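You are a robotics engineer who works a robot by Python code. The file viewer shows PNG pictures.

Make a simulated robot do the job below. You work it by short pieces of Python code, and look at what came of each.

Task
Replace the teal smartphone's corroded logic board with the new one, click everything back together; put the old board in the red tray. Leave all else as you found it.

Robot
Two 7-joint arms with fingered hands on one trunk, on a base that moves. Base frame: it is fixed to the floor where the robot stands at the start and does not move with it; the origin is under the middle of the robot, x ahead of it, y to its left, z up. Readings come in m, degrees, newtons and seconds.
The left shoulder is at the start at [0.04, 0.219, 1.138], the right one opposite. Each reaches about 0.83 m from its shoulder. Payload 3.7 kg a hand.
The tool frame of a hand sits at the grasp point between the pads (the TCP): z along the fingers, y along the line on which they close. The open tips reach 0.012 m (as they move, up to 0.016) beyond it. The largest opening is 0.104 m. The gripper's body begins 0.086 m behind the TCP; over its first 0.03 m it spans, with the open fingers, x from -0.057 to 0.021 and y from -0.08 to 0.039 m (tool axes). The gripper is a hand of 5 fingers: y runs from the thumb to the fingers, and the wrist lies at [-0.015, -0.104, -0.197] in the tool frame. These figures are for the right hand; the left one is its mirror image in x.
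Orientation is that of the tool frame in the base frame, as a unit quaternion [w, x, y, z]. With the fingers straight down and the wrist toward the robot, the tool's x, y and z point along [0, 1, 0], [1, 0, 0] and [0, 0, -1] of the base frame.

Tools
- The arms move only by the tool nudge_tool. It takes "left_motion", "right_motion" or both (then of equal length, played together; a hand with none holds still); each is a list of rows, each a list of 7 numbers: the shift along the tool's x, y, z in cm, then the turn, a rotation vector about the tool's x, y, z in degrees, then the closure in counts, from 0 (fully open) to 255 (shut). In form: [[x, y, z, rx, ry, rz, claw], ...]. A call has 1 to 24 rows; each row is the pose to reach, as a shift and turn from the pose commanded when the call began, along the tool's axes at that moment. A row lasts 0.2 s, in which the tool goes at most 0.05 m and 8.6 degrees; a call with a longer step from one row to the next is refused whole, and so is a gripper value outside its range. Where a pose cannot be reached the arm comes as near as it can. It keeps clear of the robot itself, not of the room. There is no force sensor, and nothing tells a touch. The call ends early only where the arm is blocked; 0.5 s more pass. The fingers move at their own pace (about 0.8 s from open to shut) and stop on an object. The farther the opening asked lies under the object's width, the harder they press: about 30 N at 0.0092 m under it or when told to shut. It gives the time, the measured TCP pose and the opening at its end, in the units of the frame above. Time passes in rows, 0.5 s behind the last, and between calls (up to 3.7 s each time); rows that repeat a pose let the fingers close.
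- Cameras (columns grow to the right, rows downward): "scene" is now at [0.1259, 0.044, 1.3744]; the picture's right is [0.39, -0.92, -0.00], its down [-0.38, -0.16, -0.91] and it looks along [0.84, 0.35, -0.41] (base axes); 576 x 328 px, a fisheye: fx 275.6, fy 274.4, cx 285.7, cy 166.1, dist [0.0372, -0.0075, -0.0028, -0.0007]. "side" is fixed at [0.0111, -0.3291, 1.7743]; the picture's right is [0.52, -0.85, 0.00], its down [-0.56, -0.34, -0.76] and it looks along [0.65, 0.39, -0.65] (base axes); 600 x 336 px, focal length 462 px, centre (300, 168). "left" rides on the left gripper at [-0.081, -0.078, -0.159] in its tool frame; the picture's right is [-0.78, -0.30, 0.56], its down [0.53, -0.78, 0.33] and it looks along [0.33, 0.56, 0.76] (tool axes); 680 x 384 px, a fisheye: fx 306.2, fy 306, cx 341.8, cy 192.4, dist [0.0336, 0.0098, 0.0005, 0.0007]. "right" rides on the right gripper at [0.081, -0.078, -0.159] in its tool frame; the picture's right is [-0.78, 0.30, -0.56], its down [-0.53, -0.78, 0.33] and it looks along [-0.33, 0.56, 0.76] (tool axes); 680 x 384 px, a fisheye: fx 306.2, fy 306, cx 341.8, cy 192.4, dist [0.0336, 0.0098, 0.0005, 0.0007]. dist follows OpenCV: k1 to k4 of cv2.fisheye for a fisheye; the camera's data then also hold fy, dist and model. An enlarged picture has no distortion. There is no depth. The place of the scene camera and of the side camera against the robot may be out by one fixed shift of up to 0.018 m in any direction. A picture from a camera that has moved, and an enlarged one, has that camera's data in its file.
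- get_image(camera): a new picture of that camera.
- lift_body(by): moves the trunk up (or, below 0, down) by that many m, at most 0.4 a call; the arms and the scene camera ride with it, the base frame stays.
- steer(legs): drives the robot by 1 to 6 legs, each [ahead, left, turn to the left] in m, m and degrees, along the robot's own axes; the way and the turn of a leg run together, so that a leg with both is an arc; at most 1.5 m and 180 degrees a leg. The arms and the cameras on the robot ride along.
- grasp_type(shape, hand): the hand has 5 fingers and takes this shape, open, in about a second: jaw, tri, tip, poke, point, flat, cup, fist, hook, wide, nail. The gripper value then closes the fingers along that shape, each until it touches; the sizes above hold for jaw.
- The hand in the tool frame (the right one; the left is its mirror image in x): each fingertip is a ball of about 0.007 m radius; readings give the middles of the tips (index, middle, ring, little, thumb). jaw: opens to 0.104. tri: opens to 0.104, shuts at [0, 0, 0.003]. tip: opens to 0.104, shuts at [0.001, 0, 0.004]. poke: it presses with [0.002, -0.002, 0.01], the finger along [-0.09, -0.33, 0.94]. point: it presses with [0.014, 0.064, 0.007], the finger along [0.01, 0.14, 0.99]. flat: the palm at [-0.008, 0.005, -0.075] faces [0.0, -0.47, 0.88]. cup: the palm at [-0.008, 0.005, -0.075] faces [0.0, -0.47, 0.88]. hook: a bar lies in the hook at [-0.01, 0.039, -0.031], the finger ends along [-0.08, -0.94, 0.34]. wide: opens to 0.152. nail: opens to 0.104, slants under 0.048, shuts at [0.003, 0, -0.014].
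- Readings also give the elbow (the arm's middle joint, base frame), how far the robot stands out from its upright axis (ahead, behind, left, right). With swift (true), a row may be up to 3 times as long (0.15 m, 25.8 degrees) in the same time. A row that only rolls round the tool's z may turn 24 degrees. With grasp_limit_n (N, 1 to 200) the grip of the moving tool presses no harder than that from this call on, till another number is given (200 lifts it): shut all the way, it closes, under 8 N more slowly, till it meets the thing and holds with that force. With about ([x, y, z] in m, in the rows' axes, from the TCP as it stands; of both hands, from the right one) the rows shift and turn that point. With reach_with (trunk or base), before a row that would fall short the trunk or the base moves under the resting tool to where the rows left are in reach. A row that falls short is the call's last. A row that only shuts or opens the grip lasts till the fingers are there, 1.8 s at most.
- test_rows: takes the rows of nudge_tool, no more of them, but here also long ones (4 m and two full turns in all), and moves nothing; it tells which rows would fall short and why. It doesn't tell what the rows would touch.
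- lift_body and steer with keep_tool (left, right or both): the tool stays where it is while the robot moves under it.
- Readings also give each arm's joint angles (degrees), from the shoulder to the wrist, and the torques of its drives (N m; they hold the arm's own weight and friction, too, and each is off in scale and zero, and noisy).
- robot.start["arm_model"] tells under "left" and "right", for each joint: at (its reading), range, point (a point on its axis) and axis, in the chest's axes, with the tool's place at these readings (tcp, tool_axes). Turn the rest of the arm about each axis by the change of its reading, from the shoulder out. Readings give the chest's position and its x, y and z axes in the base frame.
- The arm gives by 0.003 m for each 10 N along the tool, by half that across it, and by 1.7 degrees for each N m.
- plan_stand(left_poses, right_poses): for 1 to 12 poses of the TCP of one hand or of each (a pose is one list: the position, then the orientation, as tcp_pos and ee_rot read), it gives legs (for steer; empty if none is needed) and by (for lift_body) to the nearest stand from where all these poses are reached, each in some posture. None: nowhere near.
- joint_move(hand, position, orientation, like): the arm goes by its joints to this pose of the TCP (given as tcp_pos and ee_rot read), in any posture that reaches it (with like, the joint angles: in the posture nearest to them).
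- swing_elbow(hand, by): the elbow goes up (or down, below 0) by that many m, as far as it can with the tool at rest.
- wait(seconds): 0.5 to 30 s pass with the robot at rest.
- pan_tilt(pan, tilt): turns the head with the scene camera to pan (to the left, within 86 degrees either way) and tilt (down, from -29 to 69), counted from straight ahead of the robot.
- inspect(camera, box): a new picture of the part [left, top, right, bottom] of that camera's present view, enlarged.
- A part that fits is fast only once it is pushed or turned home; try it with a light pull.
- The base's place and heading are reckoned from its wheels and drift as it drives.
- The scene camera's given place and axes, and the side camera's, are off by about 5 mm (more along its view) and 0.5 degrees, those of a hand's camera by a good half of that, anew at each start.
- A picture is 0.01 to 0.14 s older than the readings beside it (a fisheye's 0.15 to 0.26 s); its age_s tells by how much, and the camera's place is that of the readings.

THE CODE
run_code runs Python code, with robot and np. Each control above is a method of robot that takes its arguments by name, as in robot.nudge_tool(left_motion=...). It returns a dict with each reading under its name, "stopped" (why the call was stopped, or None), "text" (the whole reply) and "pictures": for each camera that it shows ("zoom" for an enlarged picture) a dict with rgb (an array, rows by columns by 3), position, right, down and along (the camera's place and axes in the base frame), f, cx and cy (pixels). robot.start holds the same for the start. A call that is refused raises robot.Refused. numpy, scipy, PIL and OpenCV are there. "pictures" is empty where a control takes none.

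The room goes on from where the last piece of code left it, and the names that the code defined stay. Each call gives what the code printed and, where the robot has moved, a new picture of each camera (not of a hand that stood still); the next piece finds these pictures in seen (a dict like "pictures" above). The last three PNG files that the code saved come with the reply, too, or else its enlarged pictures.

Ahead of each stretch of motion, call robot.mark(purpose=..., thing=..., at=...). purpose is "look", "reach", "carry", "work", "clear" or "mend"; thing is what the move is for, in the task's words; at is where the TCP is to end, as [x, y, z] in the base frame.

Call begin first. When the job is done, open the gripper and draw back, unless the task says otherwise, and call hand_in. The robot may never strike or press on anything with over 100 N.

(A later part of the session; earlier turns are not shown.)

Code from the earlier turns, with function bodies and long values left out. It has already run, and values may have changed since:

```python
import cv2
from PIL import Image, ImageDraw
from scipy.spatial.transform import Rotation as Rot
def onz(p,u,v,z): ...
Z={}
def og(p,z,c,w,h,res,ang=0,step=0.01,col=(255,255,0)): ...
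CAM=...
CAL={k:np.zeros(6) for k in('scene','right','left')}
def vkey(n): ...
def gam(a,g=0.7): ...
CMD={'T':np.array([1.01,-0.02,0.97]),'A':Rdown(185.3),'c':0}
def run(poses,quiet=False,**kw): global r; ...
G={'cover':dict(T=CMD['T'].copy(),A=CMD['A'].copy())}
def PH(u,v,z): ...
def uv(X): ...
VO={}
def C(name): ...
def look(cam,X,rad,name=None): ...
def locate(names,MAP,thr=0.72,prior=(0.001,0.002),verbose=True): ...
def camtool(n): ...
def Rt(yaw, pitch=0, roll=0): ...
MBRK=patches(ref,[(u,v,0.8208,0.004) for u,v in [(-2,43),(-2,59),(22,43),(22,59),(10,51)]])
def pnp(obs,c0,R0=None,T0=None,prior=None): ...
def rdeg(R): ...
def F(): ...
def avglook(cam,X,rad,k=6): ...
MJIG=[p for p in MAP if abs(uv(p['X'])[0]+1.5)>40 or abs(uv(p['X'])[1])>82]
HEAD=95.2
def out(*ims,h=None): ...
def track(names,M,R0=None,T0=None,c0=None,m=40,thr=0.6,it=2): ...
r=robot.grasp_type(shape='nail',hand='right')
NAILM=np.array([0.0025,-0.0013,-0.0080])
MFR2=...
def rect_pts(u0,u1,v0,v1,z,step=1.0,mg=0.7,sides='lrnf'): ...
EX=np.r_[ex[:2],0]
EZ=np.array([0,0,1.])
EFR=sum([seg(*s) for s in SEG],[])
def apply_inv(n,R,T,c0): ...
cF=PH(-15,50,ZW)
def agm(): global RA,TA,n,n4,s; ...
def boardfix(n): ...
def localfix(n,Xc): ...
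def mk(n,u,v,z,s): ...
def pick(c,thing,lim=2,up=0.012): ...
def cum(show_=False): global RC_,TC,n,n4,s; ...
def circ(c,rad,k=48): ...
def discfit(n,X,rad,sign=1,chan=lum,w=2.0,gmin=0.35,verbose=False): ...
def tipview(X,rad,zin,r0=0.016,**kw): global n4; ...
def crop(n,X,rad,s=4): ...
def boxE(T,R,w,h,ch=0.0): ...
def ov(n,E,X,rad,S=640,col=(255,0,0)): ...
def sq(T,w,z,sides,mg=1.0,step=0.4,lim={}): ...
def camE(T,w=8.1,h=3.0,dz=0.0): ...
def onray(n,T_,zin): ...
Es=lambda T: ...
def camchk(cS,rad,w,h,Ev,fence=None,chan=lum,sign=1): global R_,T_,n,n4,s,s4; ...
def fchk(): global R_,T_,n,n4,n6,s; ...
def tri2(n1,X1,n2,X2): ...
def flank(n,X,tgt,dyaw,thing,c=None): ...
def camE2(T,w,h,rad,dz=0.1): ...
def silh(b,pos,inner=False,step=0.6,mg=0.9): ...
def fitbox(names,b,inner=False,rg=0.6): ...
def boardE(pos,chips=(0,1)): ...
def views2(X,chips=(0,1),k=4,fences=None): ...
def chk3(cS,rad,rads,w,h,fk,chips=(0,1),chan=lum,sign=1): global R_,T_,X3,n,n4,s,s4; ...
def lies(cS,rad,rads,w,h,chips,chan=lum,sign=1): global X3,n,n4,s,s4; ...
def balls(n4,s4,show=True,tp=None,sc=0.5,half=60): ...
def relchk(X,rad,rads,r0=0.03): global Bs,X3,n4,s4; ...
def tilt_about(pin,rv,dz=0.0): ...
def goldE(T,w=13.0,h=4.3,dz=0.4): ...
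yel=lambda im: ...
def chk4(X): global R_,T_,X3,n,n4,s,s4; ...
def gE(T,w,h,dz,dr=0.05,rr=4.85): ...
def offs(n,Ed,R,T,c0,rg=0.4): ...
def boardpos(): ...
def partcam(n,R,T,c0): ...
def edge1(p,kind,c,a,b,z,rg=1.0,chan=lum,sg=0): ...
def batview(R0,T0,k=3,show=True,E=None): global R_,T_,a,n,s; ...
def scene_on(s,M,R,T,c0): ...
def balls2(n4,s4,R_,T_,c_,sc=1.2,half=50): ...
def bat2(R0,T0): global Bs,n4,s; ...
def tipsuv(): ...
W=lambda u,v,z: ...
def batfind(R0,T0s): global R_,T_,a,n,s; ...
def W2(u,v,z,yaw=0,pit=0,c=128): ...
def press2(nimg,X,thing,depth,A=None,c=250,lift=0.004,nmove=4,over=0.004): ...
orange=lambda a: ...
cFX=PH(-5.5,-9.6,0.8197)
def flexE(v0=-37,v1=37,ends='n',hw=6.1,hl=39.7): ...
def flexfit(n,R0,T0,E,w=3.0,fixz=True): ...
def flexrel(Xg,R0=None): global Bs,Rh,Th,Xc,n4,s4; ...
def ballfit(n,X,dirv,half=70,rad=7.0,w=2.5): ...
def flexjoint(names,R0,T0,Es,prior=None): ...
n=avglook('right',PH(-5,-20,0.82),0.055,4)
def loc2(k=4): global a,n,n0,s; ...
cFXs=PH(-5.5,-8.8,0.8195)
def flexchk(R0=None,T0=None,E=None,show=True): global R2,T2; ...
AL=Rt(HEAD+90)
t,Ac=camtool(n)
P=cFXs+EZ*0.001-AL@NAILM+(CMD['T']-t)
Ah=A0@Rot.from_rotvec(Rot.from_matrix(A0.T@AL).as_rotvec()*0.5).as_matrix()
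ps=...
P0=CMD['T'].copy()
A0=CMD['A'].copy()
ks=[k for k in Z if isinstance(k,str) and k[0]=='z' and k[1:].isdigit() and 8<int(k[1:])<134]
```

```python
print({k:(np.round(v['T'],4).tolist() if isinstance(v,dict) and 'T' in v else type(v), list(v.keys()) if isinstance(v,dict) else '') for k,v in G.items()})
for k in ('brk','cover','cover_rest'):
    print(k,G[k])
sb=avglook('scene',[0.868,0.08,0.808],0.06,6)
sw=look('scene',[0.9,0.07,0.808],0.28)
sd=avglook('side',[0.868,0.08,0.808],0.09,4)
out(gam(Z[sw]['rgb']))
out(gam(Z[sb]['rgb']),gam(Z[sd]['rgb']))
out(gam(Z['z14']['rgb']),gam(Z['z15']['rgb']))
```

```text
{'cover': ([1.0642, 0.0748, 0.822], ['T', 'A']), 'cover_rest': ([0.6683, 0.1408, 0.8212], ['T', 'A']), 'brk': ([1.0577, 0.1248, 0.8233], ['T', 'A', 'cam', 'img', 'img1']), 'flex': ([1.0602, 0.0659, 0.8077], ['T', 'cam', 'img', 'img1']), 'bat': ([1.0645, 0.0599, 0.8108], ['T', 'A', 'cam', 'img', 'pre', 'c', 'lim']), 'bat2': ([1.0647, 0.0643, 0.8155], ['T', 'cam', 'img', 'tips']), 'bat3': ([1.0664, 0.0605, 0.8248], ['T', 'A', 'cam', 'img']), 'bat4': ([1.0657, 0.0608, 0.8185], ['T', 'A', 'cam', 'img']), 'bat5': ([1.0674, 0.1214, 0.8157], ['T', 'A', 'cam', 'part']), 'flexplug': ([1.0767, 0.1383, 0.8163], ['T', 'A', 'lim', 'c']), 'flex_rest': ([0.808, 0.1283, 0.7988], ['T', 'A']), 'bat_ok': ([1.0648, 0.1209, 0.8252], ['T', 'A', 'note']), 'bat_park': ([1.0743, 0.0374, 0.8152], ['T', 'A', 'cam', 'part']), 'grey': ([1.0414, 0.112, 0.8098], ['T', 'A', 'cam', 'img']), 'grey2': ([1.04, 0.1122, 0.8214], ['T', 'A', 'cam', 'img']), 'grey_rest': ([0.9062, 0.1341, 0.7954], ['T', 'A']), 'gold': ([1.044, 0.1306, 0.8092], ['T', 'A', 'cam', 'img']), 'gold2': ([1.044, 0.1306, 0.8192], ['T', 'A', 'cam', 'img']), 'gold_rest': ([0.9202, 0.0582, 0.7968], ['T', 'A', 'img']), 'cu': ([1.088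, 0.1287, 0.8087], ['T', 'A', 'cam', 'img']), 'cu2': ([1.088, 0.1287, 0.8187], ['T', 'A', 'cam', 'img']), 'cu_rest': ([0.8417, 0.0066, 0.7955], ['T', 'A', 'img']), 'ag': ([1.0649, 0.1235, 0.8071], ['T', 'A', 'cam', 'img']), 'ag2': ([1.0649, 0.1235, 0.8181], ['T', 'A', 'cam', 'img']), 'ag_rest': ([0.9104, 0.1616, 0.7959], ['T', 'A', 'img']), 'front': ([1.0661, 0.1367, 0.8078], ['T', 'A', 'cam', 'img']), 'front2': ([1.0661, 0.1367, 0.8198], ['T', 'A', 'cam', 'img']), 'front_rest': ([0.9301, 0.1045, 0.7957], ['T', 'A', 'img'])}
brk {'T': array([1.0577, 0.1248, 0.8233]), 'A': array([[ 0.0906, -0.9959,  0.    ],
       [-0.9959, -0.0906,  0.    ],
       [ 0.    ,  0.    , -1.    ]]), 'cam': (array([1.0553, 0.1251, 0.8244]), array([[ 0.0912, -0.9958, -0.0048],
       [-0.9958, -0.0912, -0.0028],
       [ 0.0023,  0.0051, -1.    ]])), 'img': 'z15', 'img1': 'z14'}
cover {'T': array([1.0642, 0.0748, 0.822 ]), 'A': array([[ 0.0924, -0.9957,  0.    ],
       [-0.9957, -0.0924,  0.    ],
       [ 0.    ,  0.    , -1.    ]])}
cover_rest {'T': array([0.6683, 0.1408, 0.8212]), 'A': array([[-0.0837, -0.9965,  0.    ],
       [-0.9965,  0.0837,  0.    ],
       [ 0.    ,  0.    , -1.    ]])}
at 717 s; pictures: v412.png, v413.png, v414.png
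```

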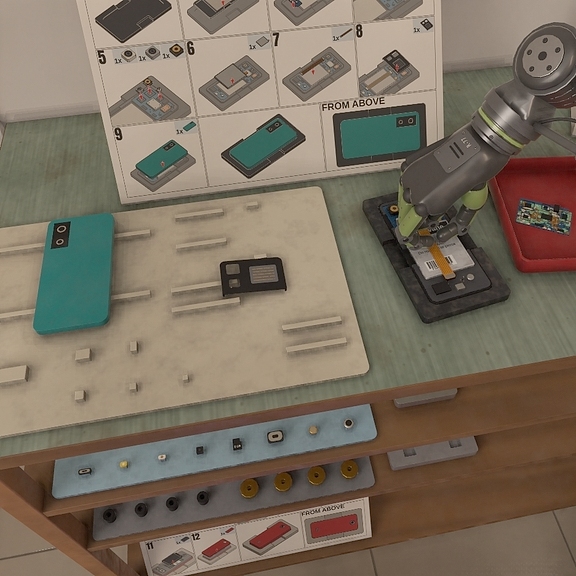

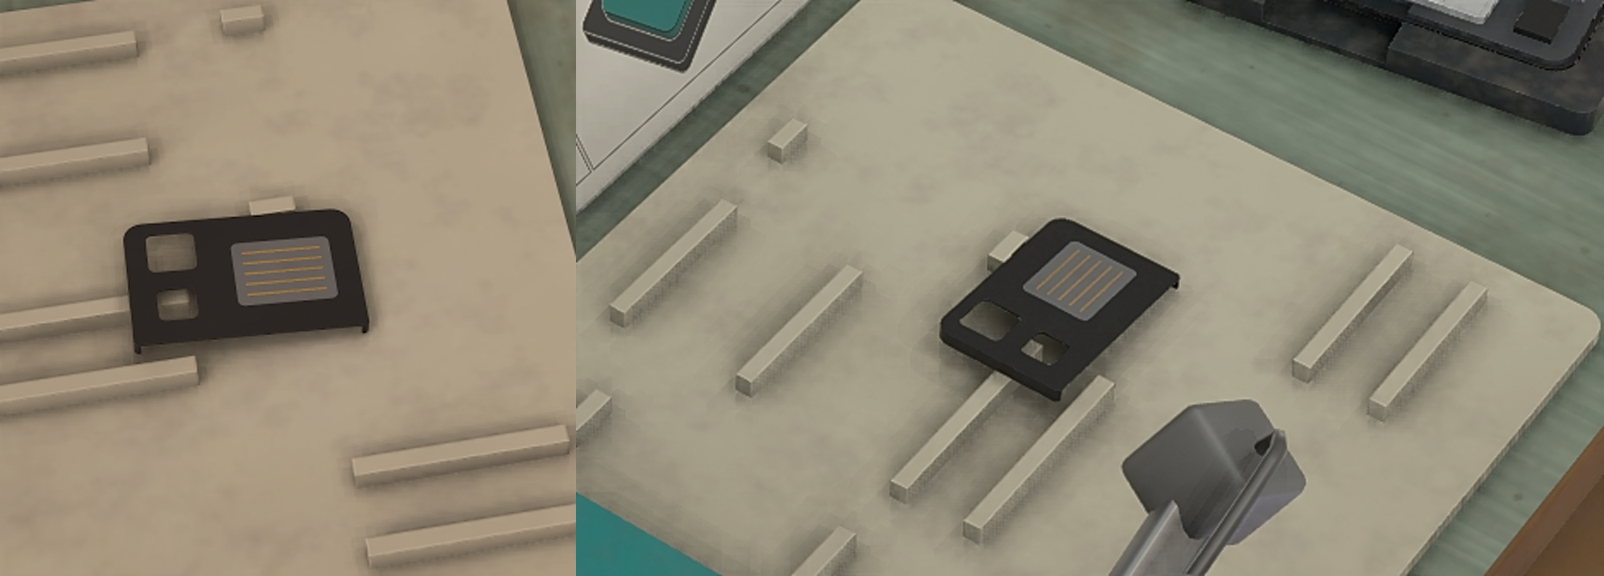

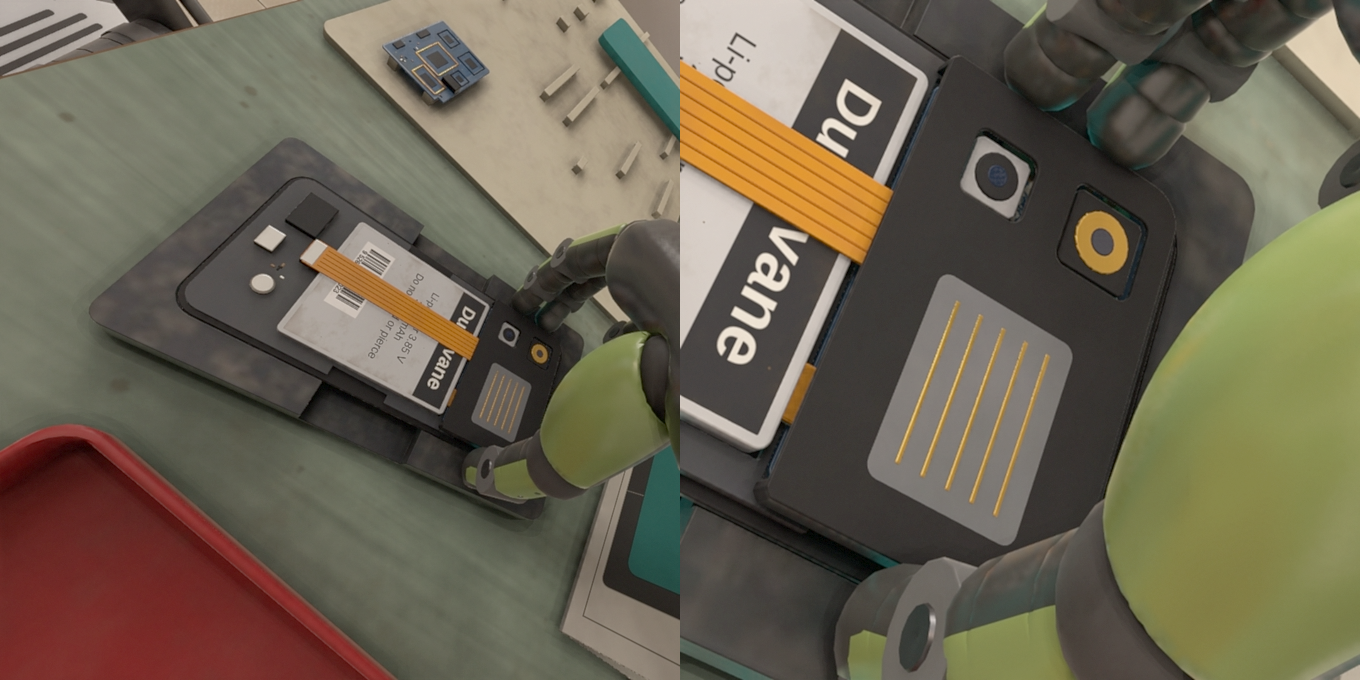

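```python
p=C(sw)
def onpix(n,px,z): return onz(C(n),px[0],px[1],z)
# card step 8/9
d=p['along']+p['right']*(385-p['cx'])/p['f']+p['down']*(62-p['cy'])/p['f'];d/=np.linalg.norm(d)
X8=p['position']+d*0.85
d=p['along']+p['right']*(160-p['cx'])/p['f']+p['down']*(160-p['cy'])/p['f'];d/=np.linalg.norm(d)
X9=p['position']+d*0.85
c8=avglook('scene',X8,0.06,4);c9=avglook('scene',X9,0.06,4)
out(gam(Z[c8]['rgb']),gam(Z[c9]['rgb']))
print([ (k,CAM.get(k)) for k in list(Z.keys())[:70]])
print([uv(m['X']) for m in MBRK])
```

```text
[('s1', None), ('r1', None), ('d1', None), ('d2', None), ('c1', 'right'), ('c2', 'right'), ('c3', 'right'), ('p1', 'scene'), ('m1', 'scene'), ('m2', 'scene'), ('m3', 'right'), ('m4', 'right'), ('m5', 'left'), ('p2', None), ('p3', 'right'), ('c4', None), ('n1', 'right'), ('n2', 'right'), ('n3', 'right'), ('n4', 'scene'), ('t1', 'right'), ('t2', 'right'), ('t3', 'scene'), ('t4', 'scene'), ('m6', 'scene'), ('v1r', 'right'), ('a1', 'right'), ('a2', 'right'), ('a3', 'right'), ('a4', 'right'), ('a5', 'scene'), ('a6', 'scene'), ('a7', 'right'), ('a8', 'right'), ('a9', 'right'), ('b1', 'scene'), ('b2', 'right'), ('g_cover', 'right'), ('g_cover_s', 'scene'), ('h_cover', 'right'), ('ph1', 'scene'), ('e1', 'right'), ('e2', 'right'), ('e3', 'scene'), ('r_cover', 'right'), ('r_cover2', 'right'), ('i1', 'right'), ('i2', 'scene'), ('i3', 'right'), ('i4', 'scene'), ('i5', 'right'), ('i6', 'scene'), ('i7', 'side'), ('i8', 'scene'), ('f1', 'right'), ('z2', 'right'), ('z3', 'right'), ('f4', 'scene'), ('z5', 'scene'), ('f6', 'right'), ('z7', 'right'), ('z8', 'right'), ('f9', 'scene'), ('z10', 'scene'), ('z11', 'scene'), ('z12', 'right'), ('f13', 'right'), ('z14', 'right'), ('z15', 'right'), ('f16', 'scene')]
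[array([ -2. ,  43. , 820.8]), array([ -2. ,  59. , 820.8]), array([ 22. ,  43. , 820.8]), array([ 22. ,  59. , 820.8]), array([ 10. ,  51. , 820.8])]
at 717 s; pictures: v415.png
```

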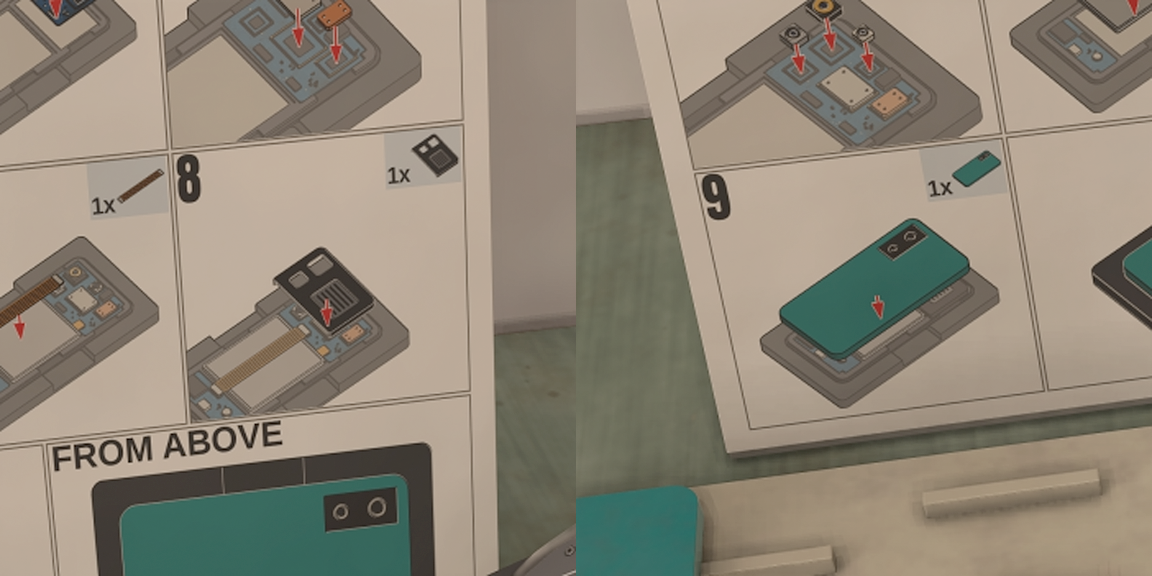

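```python
ims=[]
for nm in ['z2','z3','z7','z8','z12','z14','z15']:
    print(nm,vkey(nm),np.round(VO.get(vkey(nm),np.zeros(6))*1000,1),np.round(C(nm)['position'],3))
for nm in ['z3','z8','z15']:
    p=C(nm);p=dict(p);p['rgb']=gam(p['rgb'])
    ims.append(og(p,0.8208,PH(0,50,0.82),0.09,0.09,0.00014,HEAD))
out(*ims)
```

```text
z2 ('right', np.float64(1.1454), np.float64(0.0582), np.float64(1.0351)) [-0.1  0.  -0.1 -0.1 -0.3  0.2] [1.145 0.061 1.032]
z3 ('right', np.float64(1.1454), np.float64(0.0582), np.float64(1.0351)) [-0.1  0.  -0.1 -0.1 -0.3  0.2] [1.145 0.061 1.032]
z7 ('right', np.float64(1.1432), np.float64(0.0514), np.float64(0.9844)) [ 1.9 -1.4  1.2  1.5 -1.8  1.2] [1.14  0.055 0.982]
z8 ('right', np.float64(1.1432), np.float64(0.0514), np.float64(0.9844)) [ 1.9 -1.4  1.2  1.5 -1.8  1.2] [1.14  0.055 0.982]
z12 ('right', np.float64(1.1432), np.float64(0.0514), np.float64(0.9844)) [ 1.9 -1.4  1.2  1.5 -1.8  1.2] [1.14  0.055 0.982]
z14 ('right', np.float64(1.1415), np.float64(0.0509), np.float64(0.9827)) [ 1.5  0.6 -0.2 -0.  -0.5 -0.6] [1.141 0.055 0.98 ]
z15 ('right', np.float64(1.1415), np.float64(0.0509), np.float64(0.9827)) [ 1.5  0.6 -0.2 -0.  -0.5 -0.6] [1.141 0.055 0.98 ]
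scaled by 0.9969
at 717 s; pictures: v416.png
```

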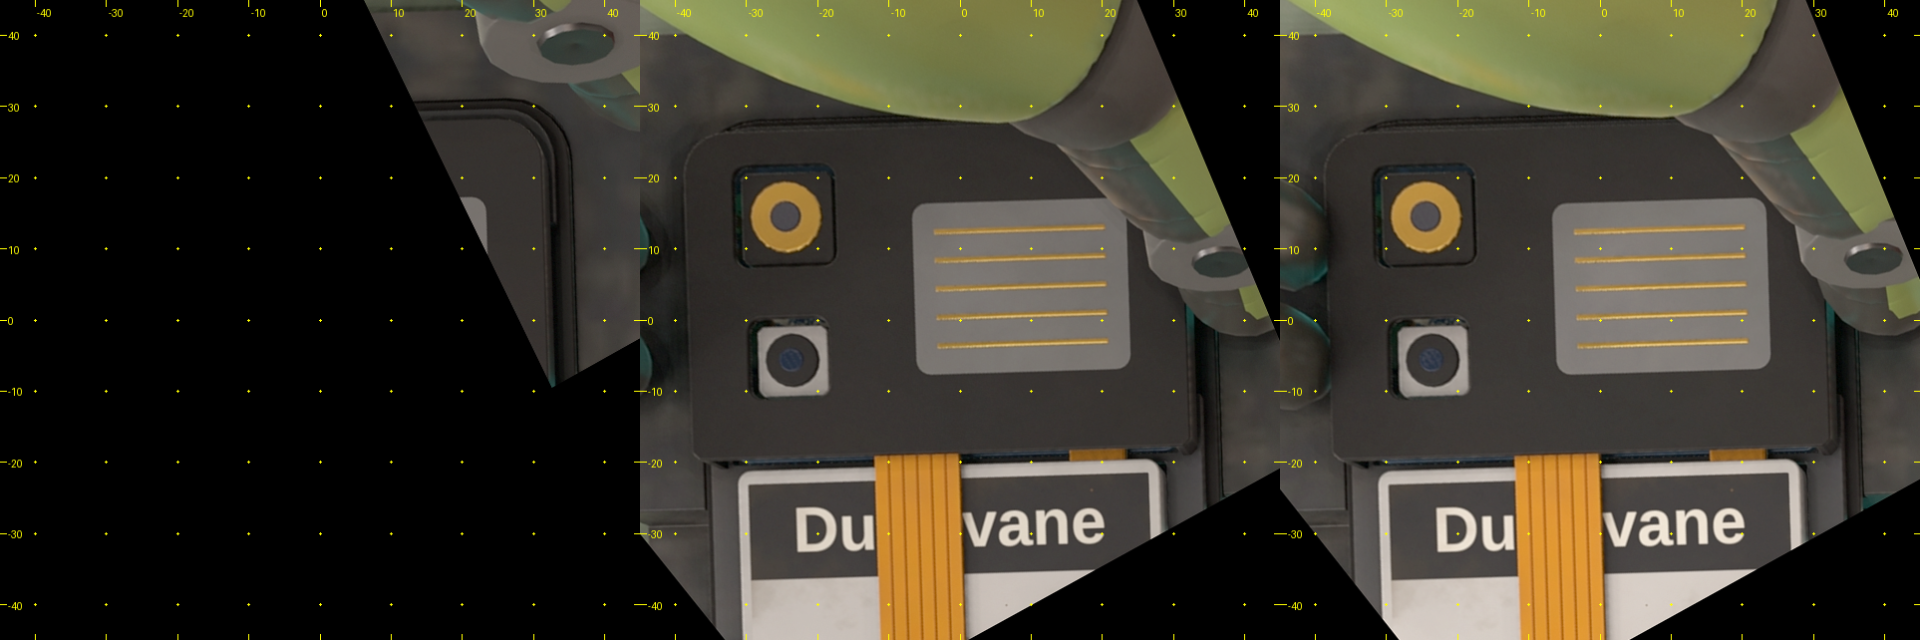

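```python
Rz=lambda d:Rot.from_euler('z',d,degrees=True).as_matrix()
print(uv(cFX),cFX)
VO_bak=dict(VO)
for names in (['z2','z3'],['z7','z8','z12'],['z14','z15']):
    R_,T_=track(names,MJIG+MFR2,Rz(1.9),np.array([1.0584,0.0649,0.8197]),cFX)
    apply_inv(names[0],R_,T_,cFX)
    locate(names,MJIG+MFR2,0.62,prior=(0.003,0.002))
ims=[]
for nm in ['z2','z8','z15']:
    p=C(nm);p=dict(p);p['rgb']=gam(p['rgb'])
    ims.append(og(p,0.8208,PH(0,50,0.82),0.09,0.09,0.00014,HEAD))
out(*ims)
for names in (['z2'],['z8'],['z15']):
    track(names,MBRK,np.eye(3),None,None)
```

```text
[ -5.5  -9.6 819.7] [1.0603 0.0613 0.8197]
track: too few 2
locate: too few 1
track 48 obs; centre [ -5.4  -6.4 819.4] moved [ 0.1  3.2 -0.3] rot [-0.1  0.4  2. ] res 0.35
locate right 30 patches; offset [ -2.37  -5.17  -0.29 -17.33   9.31  26.7 ] median res 0.48
track 34 obs; centre [ -5.5  -6.5 819.7] moved [0.  3.1 0. ] rot [ 0.1 -0.1  1.9] res 0.2
locate right 29 patches; offset [ -2.59  -3.38  -1.62 -19.87   9.56  24.28] median res 0.51
scaled by 0.9969
track: too few 0
track 5 obs; centre [  9.7  51.4 819.7] moved [-0.3  0.4 -1.1] rot [-0.2  0.8  0.3] res 0.4
track 5 obs; centre [  9.6  51.4 819.7] moved [-0.4  0.4 -1.1] rot [-0.2  0.8  0.3] res 0.45
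at 717 s; pictures: v417.png
```

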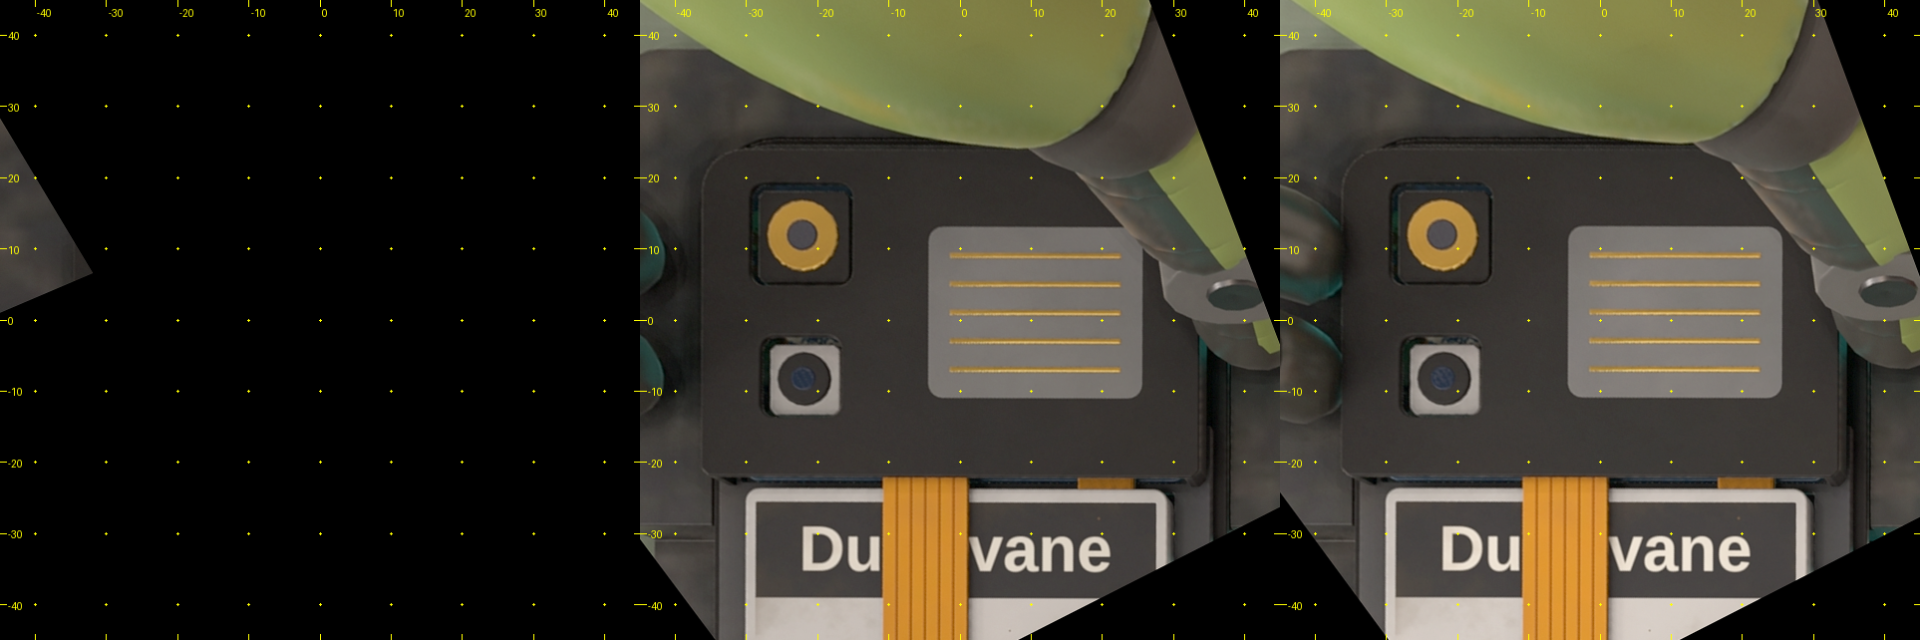

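```python
for nm in ('z2','z7','z14'):
    VO[vkey(nm)]=VO_bak[vkey(nm)].copy()
for names in (['z7','z8','z12'],['z14','z15']):
    R_,T_=track(names,MJIG+MFR2,Rz(1.9),np.array([1.0584,0.0649,0.8197]),cFX)
    apply_inv(names[0],R_,T_,cFX)
    track(names,MJIG+MFR2,np.eye(3),cFX,cFX)
    track(names[1:],MBRK,np.eye(3),None,None)
print([k for k in Z if k.startswith(('z','f')) and k[1:].isdigit() and int(k[1:])<60])
ims=[]
for nm in ['z8','z15']:
    p=C(nm);p=dict(p);p['rgb']=gam(p['rgb'])
    ims.append(og(p,0.8208,PH(0,50,0.82),0.09,0.07,0.0001,HEAD,0.005))
out(*ims)
```

```text
track 48 obs; centre [ -5.4  -6.4 819.4] moved [ 0.1  3.2 -0.3] rot [-0.1  0.4  2. ] res 0.35
track 49 obs; centre [ -5.5  -9.6 819.6] moved [ 0.   0.  -0.1] rot [-0.  0.  0.] res 0.35
track 10 obs; centre [  9.8  51.3 820.3] moved [-0.2  0.3 -0.5] rot [-0.1  0.4  0.3] res 0.3
track 34 obs; centre [ -5.5  -6.5 819.7] moved [0.  3.1 0. ] rot [ 0.1 -0.1  1.9] res 0.2
track 35 obs; centre [ -5.5  -9.6 819.7] moved [0. 0. 0.] rot [ 0. -0. -0.] res 0.25
track 5 obs; centre [  9.7  51.4 819.6] moved [-0.3  0.4 -1.2] rot [-0.3  0.9  0.2] res 0.45
['f1', 'z2', 'z3', 'f4', 'z5', 'f6', 'z7', 'z8', 'f9', 'z10', 'z11', 'z12', 'f13', 'z14', 'z15', 'f16', 'z17', 'z18', 'z19', 'f20', 'z21', 'z22', 'f23', 'z24', 'z25', 'z26', 'f27', 'z28', 'z29', 'f30', 'z31', 'z32', 'z33', 'f34', 'z35', 'z36', 'f37', 'z38', 'z39', 'f40', 'z41', 'z42', 'z43', 'f44', 'z45', 'z46', 'f47', 'z48', 'z49', 'z50', 'f51', 'z52', 'z53', 'f54', 'z55', 'z56', 'z57', 'z58', 'z59']
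at 717 s; pictures: v418.png
```

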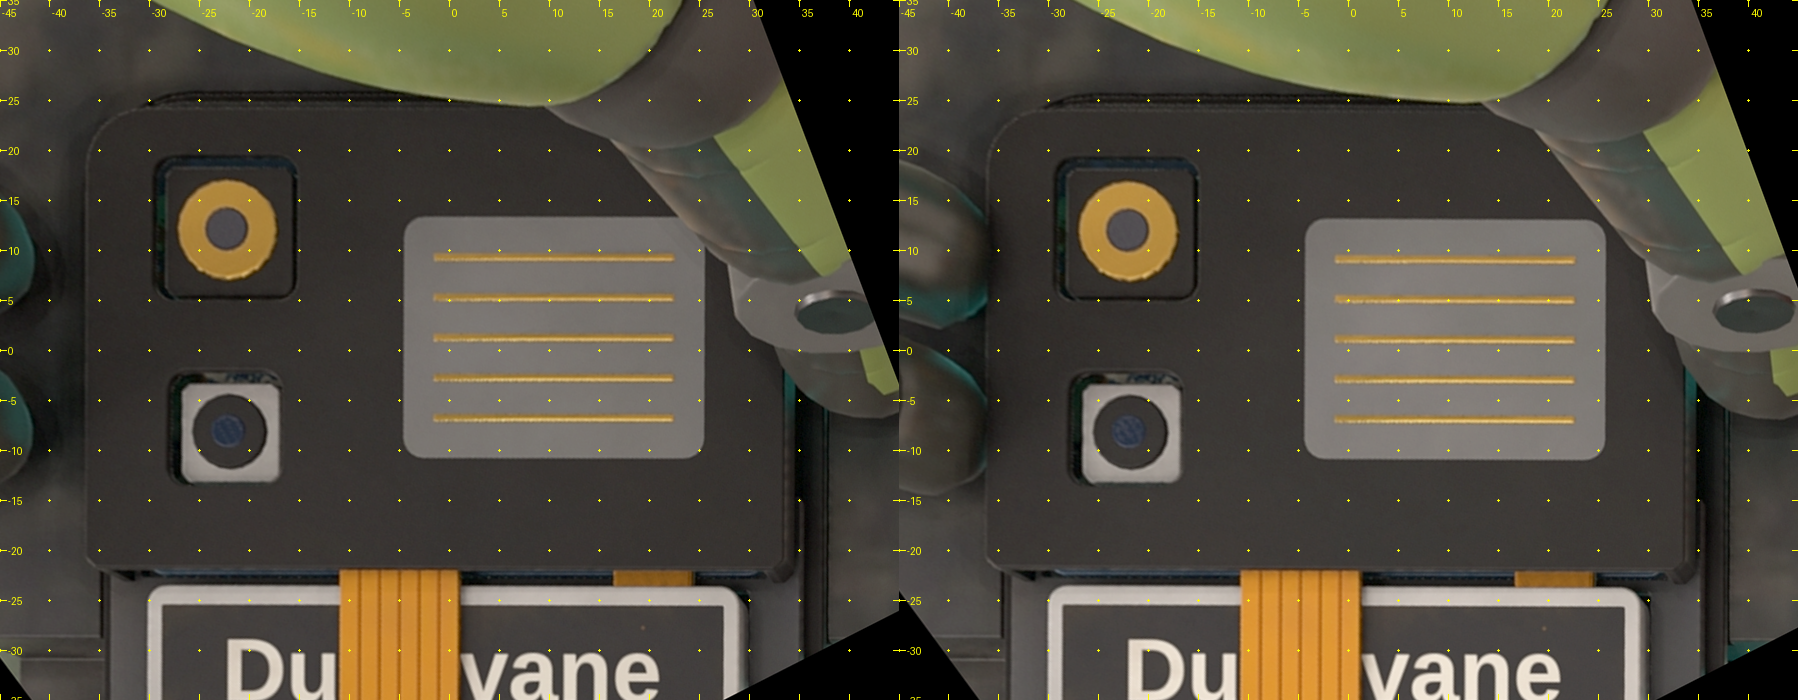

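```python
print(r['time_s'])
U=np.array([uv(e[0]) for e in EFR]);print('frame edge pts',U.min(0),U.max(0),'cF',uv(cF))
print(np.unique(np.round(U[:,0],1),return_counts=True))
for nm in ['z5','z10','z11','z17','z18','z19','z21','z22']:
    print(nm,CAM[nm],vkey(nm),np.round(VO.get(vkey(nm),np.zeros(6))*1000,1))
out(*[gam(Z[k]['rgb']) for k in ['z5','z10','z11']])
out(*[gam(Z[k]['rgb']) for k in ['z17','z18','z19']])
```

```text
717.2
frame edge pts [-37.   12.  816.1] [ 34.3  77.9 816.1] cF [-15.   50.  816.1]
(array([-37. , -36.9, -36.8, -36.3, -36.2, -35.7, -35.6, -35.1, -35. , -34.5, -34.4, -33.8, -33.7, -33. , -32.4, -31.8, -31.7, -31.2, -31. , -30.6, -30.4,
       -30. , -29.8, -29.4, -29.2, -28.8, -28.6, -28.2, -28. , -27.6, -27.4, -27. , -26.8, -26.4, -26.2, -25.8, -25.6, -25.2, -25. , -24.6, -24.4, -24. ,
       -23.8, -23.4, -23.2, -22.8, -22.6, -22.2, -22. , -21.6, -21.4, -21. , -20.8, -20.4, -20.2, -19.8, -19.6, -19.2, -19. , -18.6, -18.4, -18. , -17.8,
       -17.4, -17.2, -16.8, -16.6, -16.2, -16. , -15.6, -15.4, -15. , -14.8, -14.4, -14.2, -13.8, -13.6, -13.2, -13. , -12.6, -12.4, -12. , -11.8, -11.4,
       -11.2, -10.8, -10.6, -10.2, -10. ,  -9.6,  -9.4,  -9. ,  -8.8,  -8.4,  -8.2,  -7.8,  -7.6,  -7.2,  -7. ,  -6.6,  -6.4,  -6. ,  -5.8,  -5.4,  -5.2,
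        -4.8,  -4.6,  -4.2,  -4. ,  -3.6,  -3.4,  -3. ,  -2.8,  -2.4,  -2.2,  -1.8,  -1.6,  -1.2,  -1. ,  -0.6,  -0.4,   0. ,   0.2,   0.6,   0.8,   1.2,
         1.4,   1.8,   2. ,   2.4,   2.6,   3. ,   3.2,   3.6,   3.8,   4.2,   4.4,   4.8,   5. ,   5.4,   5.6,   6. ,   6.2,   6.6,   6.8,   7.2,   7.4,
         7.8,   8. ,   8.4,   8.6,   9. ,   9.2,   9.6,   9.8,  10.2,  10.4,  10.8,  11. ,  11.4,  11.6,  12. ,  12.2,  12.6,  12.8,  13.2,  13.4,  13.8,
        14. ,  14.4,  14.6,  15. ,  15.2,  15.6,  15.8,  16.2,  16.4,  16.8,  17. ,  17.4,  17.6,  18. ,  18.2,  18.6,  18.8,  19.2,  19.4,  19.8,  20. ,
        20.4,  20.6,  21. ,  21.2,  21.6,  21.8,  22.4,  23. ,  23.6,  24.2,  24.8,  25.4,  26. ,  26.6,  27.2,  27.8,  31.1,  31.6,  32.2,  32.8,  33.4,
        34.3]), array([ 3, 43,  8,  1,  1,  1,  1,  1,  1,  1,  1, 12, 18,  1,  1,  1, 25,  1,  1,  1,  1,  1,  1,  1,  1,  1,  1,  1,  1,  1,  1,  2,  1,  2,  1,  2,  1,  2,
        1,  2,  1,  2,  1,  2,  1,  2,  1,  2,  1,  2,  1,  2,  1,  2,  1,  2,  1,  2,  1,  2,  1,  2,  1,  2,  1,  2,  1,  2,  1,  2,  1,  2,  1,  2,  1,  2,
        1,  2,  1,  2,  1,  2,  1,  2,  1,  2,  1,  2,  1,  2,  1,  2,  1,  2,  1,  2,  1,  2,  1,  2,  1,  2,  1,  2,  1,  2,  1,  2,  1,  2,  1,  2,  1,  2,
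        1,  2,  1,  2,  1,  2,  1,  2,  1,  2,  1,  2,  1,  2,  1,  2,  1,  2,  1,  2,  1,  1,  1,  1,  1,  1,  1,  1,  1,  1,  1,  1,  1,  1,  1,  1,  1,  1,
        1,  1,  1,  1,  1,  1,  1,  1,  1,  1,  1,  1,  1,  1,  1,  1,  1,  1,  1,  1,  1,  1,  1,  1,  1,  1,  1,  1,  1,  1,  1,  1,  1,  1,  1,  1,  1,  1,
        1,  1,  1,  1,  1,  1,  1,  1,  1,  1,  1,  1,  1,  1,  1, 12,  1,  1,  1,  1, 41]))
z5 scene ('scene', np.float64(0.8124), np.float64(-0.3147), np.float64(1.3259)) [-0.4 -1.6  2.1 -1.5 -0.6  1.4]
z10 scene ('scene', np.float64(0.8124), np.float64(-0.315), np.float64(1.3259)) [ 0.1 -1.1  0.8 -0.7 -1.7  1.3]
z11 scene ('scene', np.float64(0.8124), np.float64(-0.315), np.float64(1.3259)) [ 0.1 -1.1  0.8 -0.7 -1.7  1.3]
z17 scene ('scene', np.float64(0.8117), np.float64(-0.3151), np.float64(1.326)) [ 0.5 -0.4  0.7  0.1 -2.1  1.2]
z18 scene ('scene', np.float64(0.8117), np.float64(-0.3151), np.float64(1.326)) [ 0.5 -0.4  0.7  0.1 -2.1  1.2]
z19 right ('right', np.float64(1.1415), np.float64(0.0509), np.float64(0.9827)) [ -2.8  -2.8  -1.6 -17.4  10.3  26. ]
z21 right ('right', np.float64(1.1417), np.float64(0.0517), np.float64(0.9936)) [ 1.7 -0.2  0.2  0.7  1.  -0.6]
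z22 right ('right', np.float64(1.1417), np.float64(0.0517), np.float64(0.9936)) [ 1.7 -0.2  0.2  0.7  1.  -0.6]
scaled by 0.9412
at 717 s; pictures: v419.png, v420.png
```

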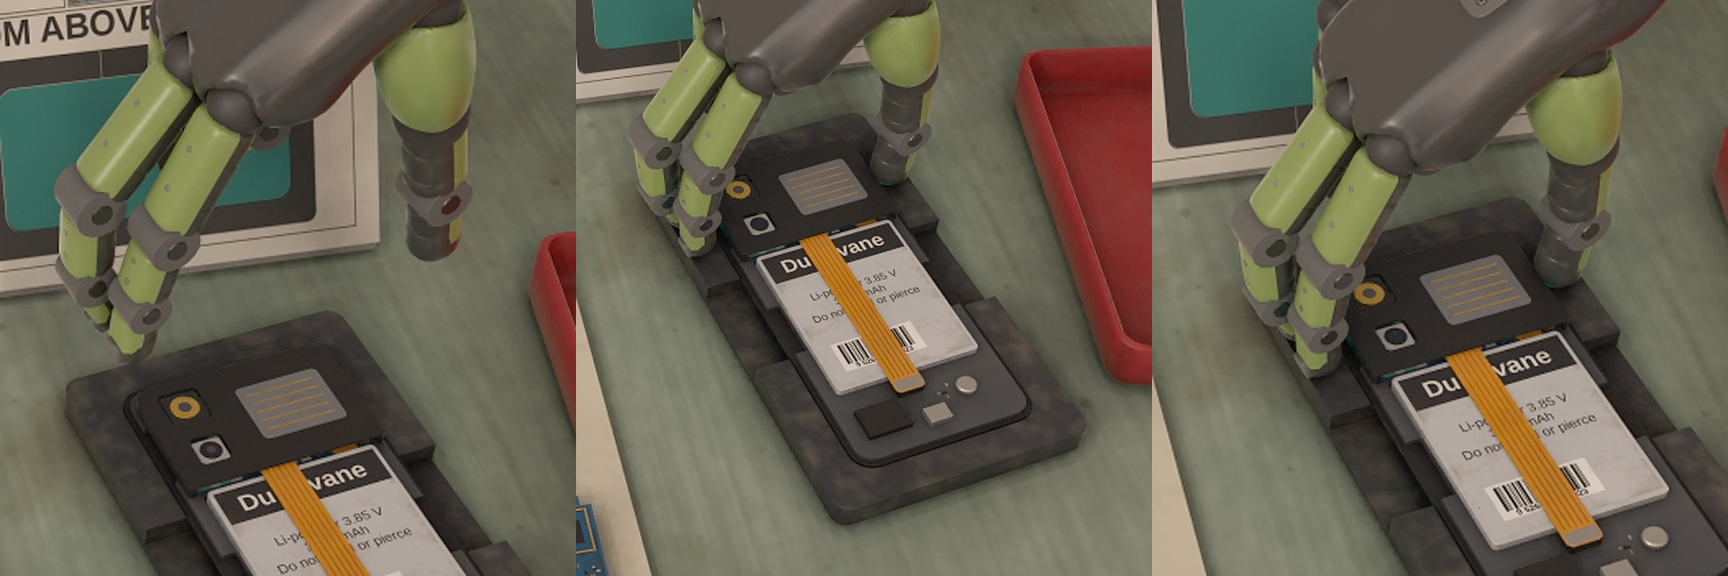

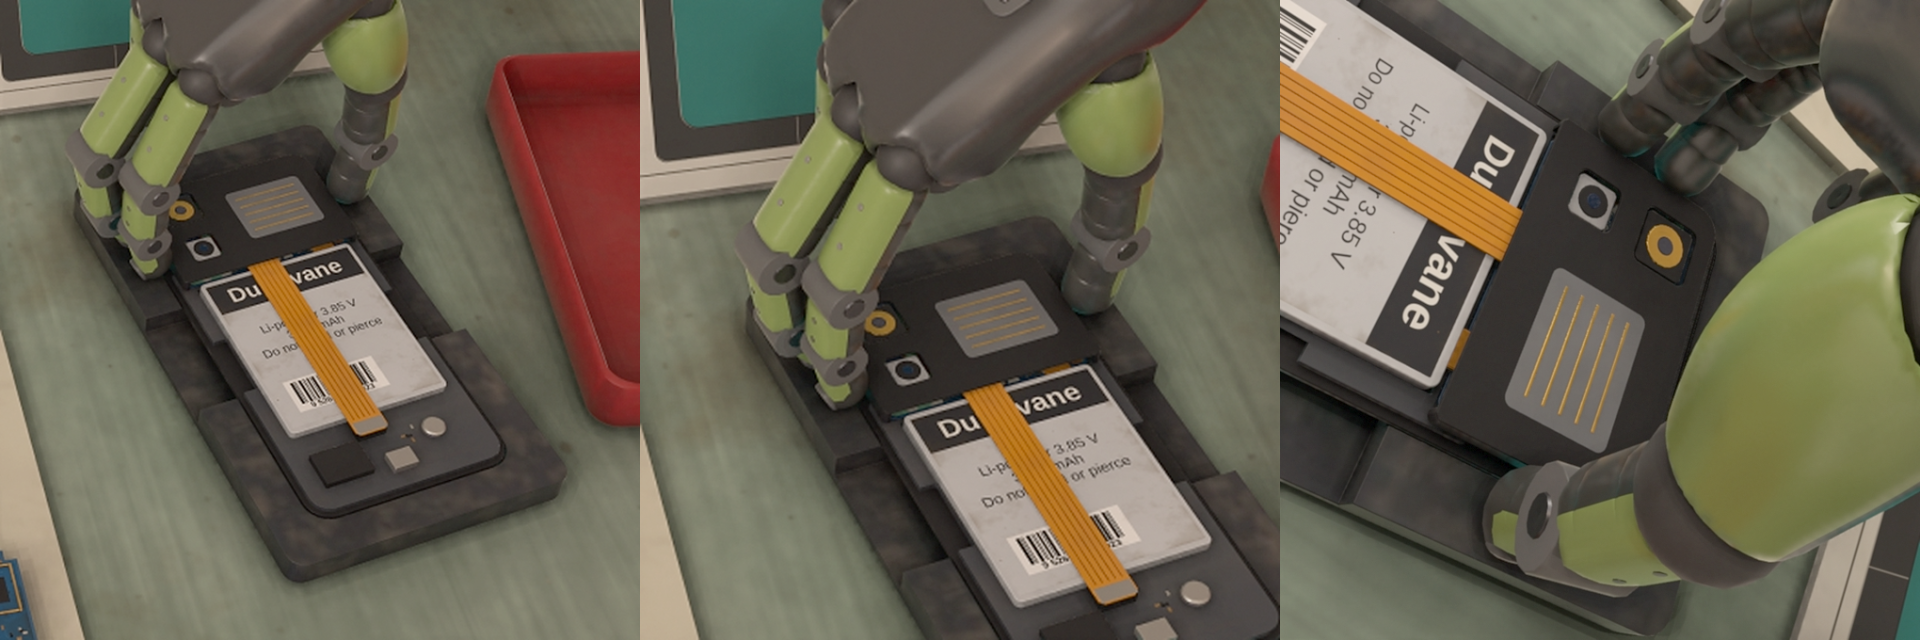

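```python
for nm in ('z8','z15'):
    p=C(nm)
    print(nm,'label',edge1(p,'u',-4.5,43,59,0.8208),edge1(p,'u',25.5,42,52,0.8208),edge1(p,'v',39.1,-1,22,0.8208),edge1(p,'v',63.2,-1,18,0.8208),'outer',edge1(p,'u',-36.3,32,50,0.8208),edge1(p,'u',33.3,32,44,0.8208),edge1(p,'v',28.2,-9,0,0.8208),edge1(p,'v',74.3,-25,0,0.8208))
cK=PH(-1.5,51.25,0.8208);ZK=0.8208
ELAB=rect_pts(-4.5,25.5,39.1,63.2,ZK,1.0,2.5)
EOUT_far=rect_pts(-36.3,33.3,28.2,74.3,ZK,1.5,8,'f')
EOUT=lambda s:rect_pts(-36.3,33.3,28.2,74.3,ZK,1.5,8,s)
# click points in the scene zoom
p=C(sb);print(p['rgb'].shape,C(sd)['rgb'].shape)
obs=[(sb,PH(-4.5,63.2,ZK),230,242),(sb,PH(25.5,63.2,ZK),329,235),(sb,PH(25.5,39.1,ZK),339,299),(sb,PH(-4.5,39.1,ZK),238,307),(sb,PH(-36.3,28.2,ZK),133,346),(sb,PH(33.3,28.2,ZK),370,324)]
k=C(sd)['rgb'].shape[0]/576
obs+=[(sd,PH(-4.5,63.2,ZK),(1020-576)*k,291*k),(sd,PH(25.5,63.2,ZK),(1073-576)*k,238*k),(sd,PH(25.5,39.1,ZK),(1140-576)*k,268*k),(sd,PH(-4.5,39.1,ZK),(1090-576)*k,323*k),(sd,PH(-36.3,28.2,ZK),(1057-576)*k,389*k),(sd,PH(33.3,28.2,ZK),(1181-576)*k,276*k)]
RK,TK,e=pnp(obs,cK,Rz(-8),np.array([0.868,0.08,0.811]));print(TK,rdeg(RK),e)
RK1,TK1,e=pnp(obs[:6],cK,RK,TK);print(TK1,rdeg(RK1),e)
RK2,TK2,e=pnp(obs[6:],cK,RK,TK);print(TK2,rdeg(RK2),e)
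print(CAL)
```

```text
z8 label (-4.65, 0.46) (25.45, -0.54) (39.21, 0.5) (63.39, -0.45) outer (-36.56, 0.13) (33.97, -0.2) (28.06, -0.53) (74.86, -0.21)
z15 label (-4.44, 0.45) (25.65, -0.54) (39.08, 0.49) (63.15, -0.44) outer (-36.46, 0.05) (33.36, -0.18) (28.0, -0.53) (74.63, -0.23)
(576, 576, 3) (336, 600, 3)
[0.8552 0.0848 0.8128] [ 1.4  5.  -8.8] [ 0.7  2.1 -1.   1.  -0.9 -0.7  0.7  0.1  1.1  0.4 -1.4  1.   0.2 -4.5  0.5 -1.5 -1.1  1.2 -2.8 -2.5  0.1 -0.1 -0.1 -1.6]
[0.8548 0.0803 0.819 ] [ 1.6  5.4 -8.7] [ 0.3  0.7 -0.4 -0.2  0.  -1.1  0.5 -0.5 -0.3  0.1 -0.   1.1]
[0.8501 0.0822 0.8169] [-1.5  5.  -8.5] [ 0.2 -1.4  0.5  1.2 -0.6  2.1 -2.3 -1.1  0.8  0.9  0.7 -1.5]
{'scene': array([ 0.0108,  0.0022, -0.0015,  0.0018,  0.0029,  0.0047]), 'right': array([ 0.0006,  0.0024,  0.0035, -0.0078, -0.0012,  0.0021]), 'left': array([-0.0013,  0.0001,  0.0002,  0.0005, -0.    , -0.0007]), 'side': array([0., 0., 0., 0., 0., 0.])}
at 717 s; pictures: none, as the robot has not moved
```

```python
ks=[k for k in Z if k.startswith('z') and k[1:].isdigit() and 20<int(k[1:])<80]
def sheet(ks,cols=6,S=320):
    ims=[]
    for k in ks:
        im=Image.fromarray(cv2.resize(gam(Z[k]['rgb']),(S,S),interpolation=cv2.INTER_AREA));ImageDraw.Draw(im).text((4,4),k+' '+CAM[k]+' %.4f'%Z[k]['position'][2],fill=(255,255,0));ims.append(np.array(im))
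    while len(ims)%cols: ims.append(np.zeros((S,S,3),np.uint8))
    return np.vstack([np.hstack(ims[i:i+cols]) for i in range(0,len(ims),cols)])
out(sheet(ks[:24]));out(sheet(ks[24:]))
```

```text
at 717 s; pictures: v421.png, v422.png
```

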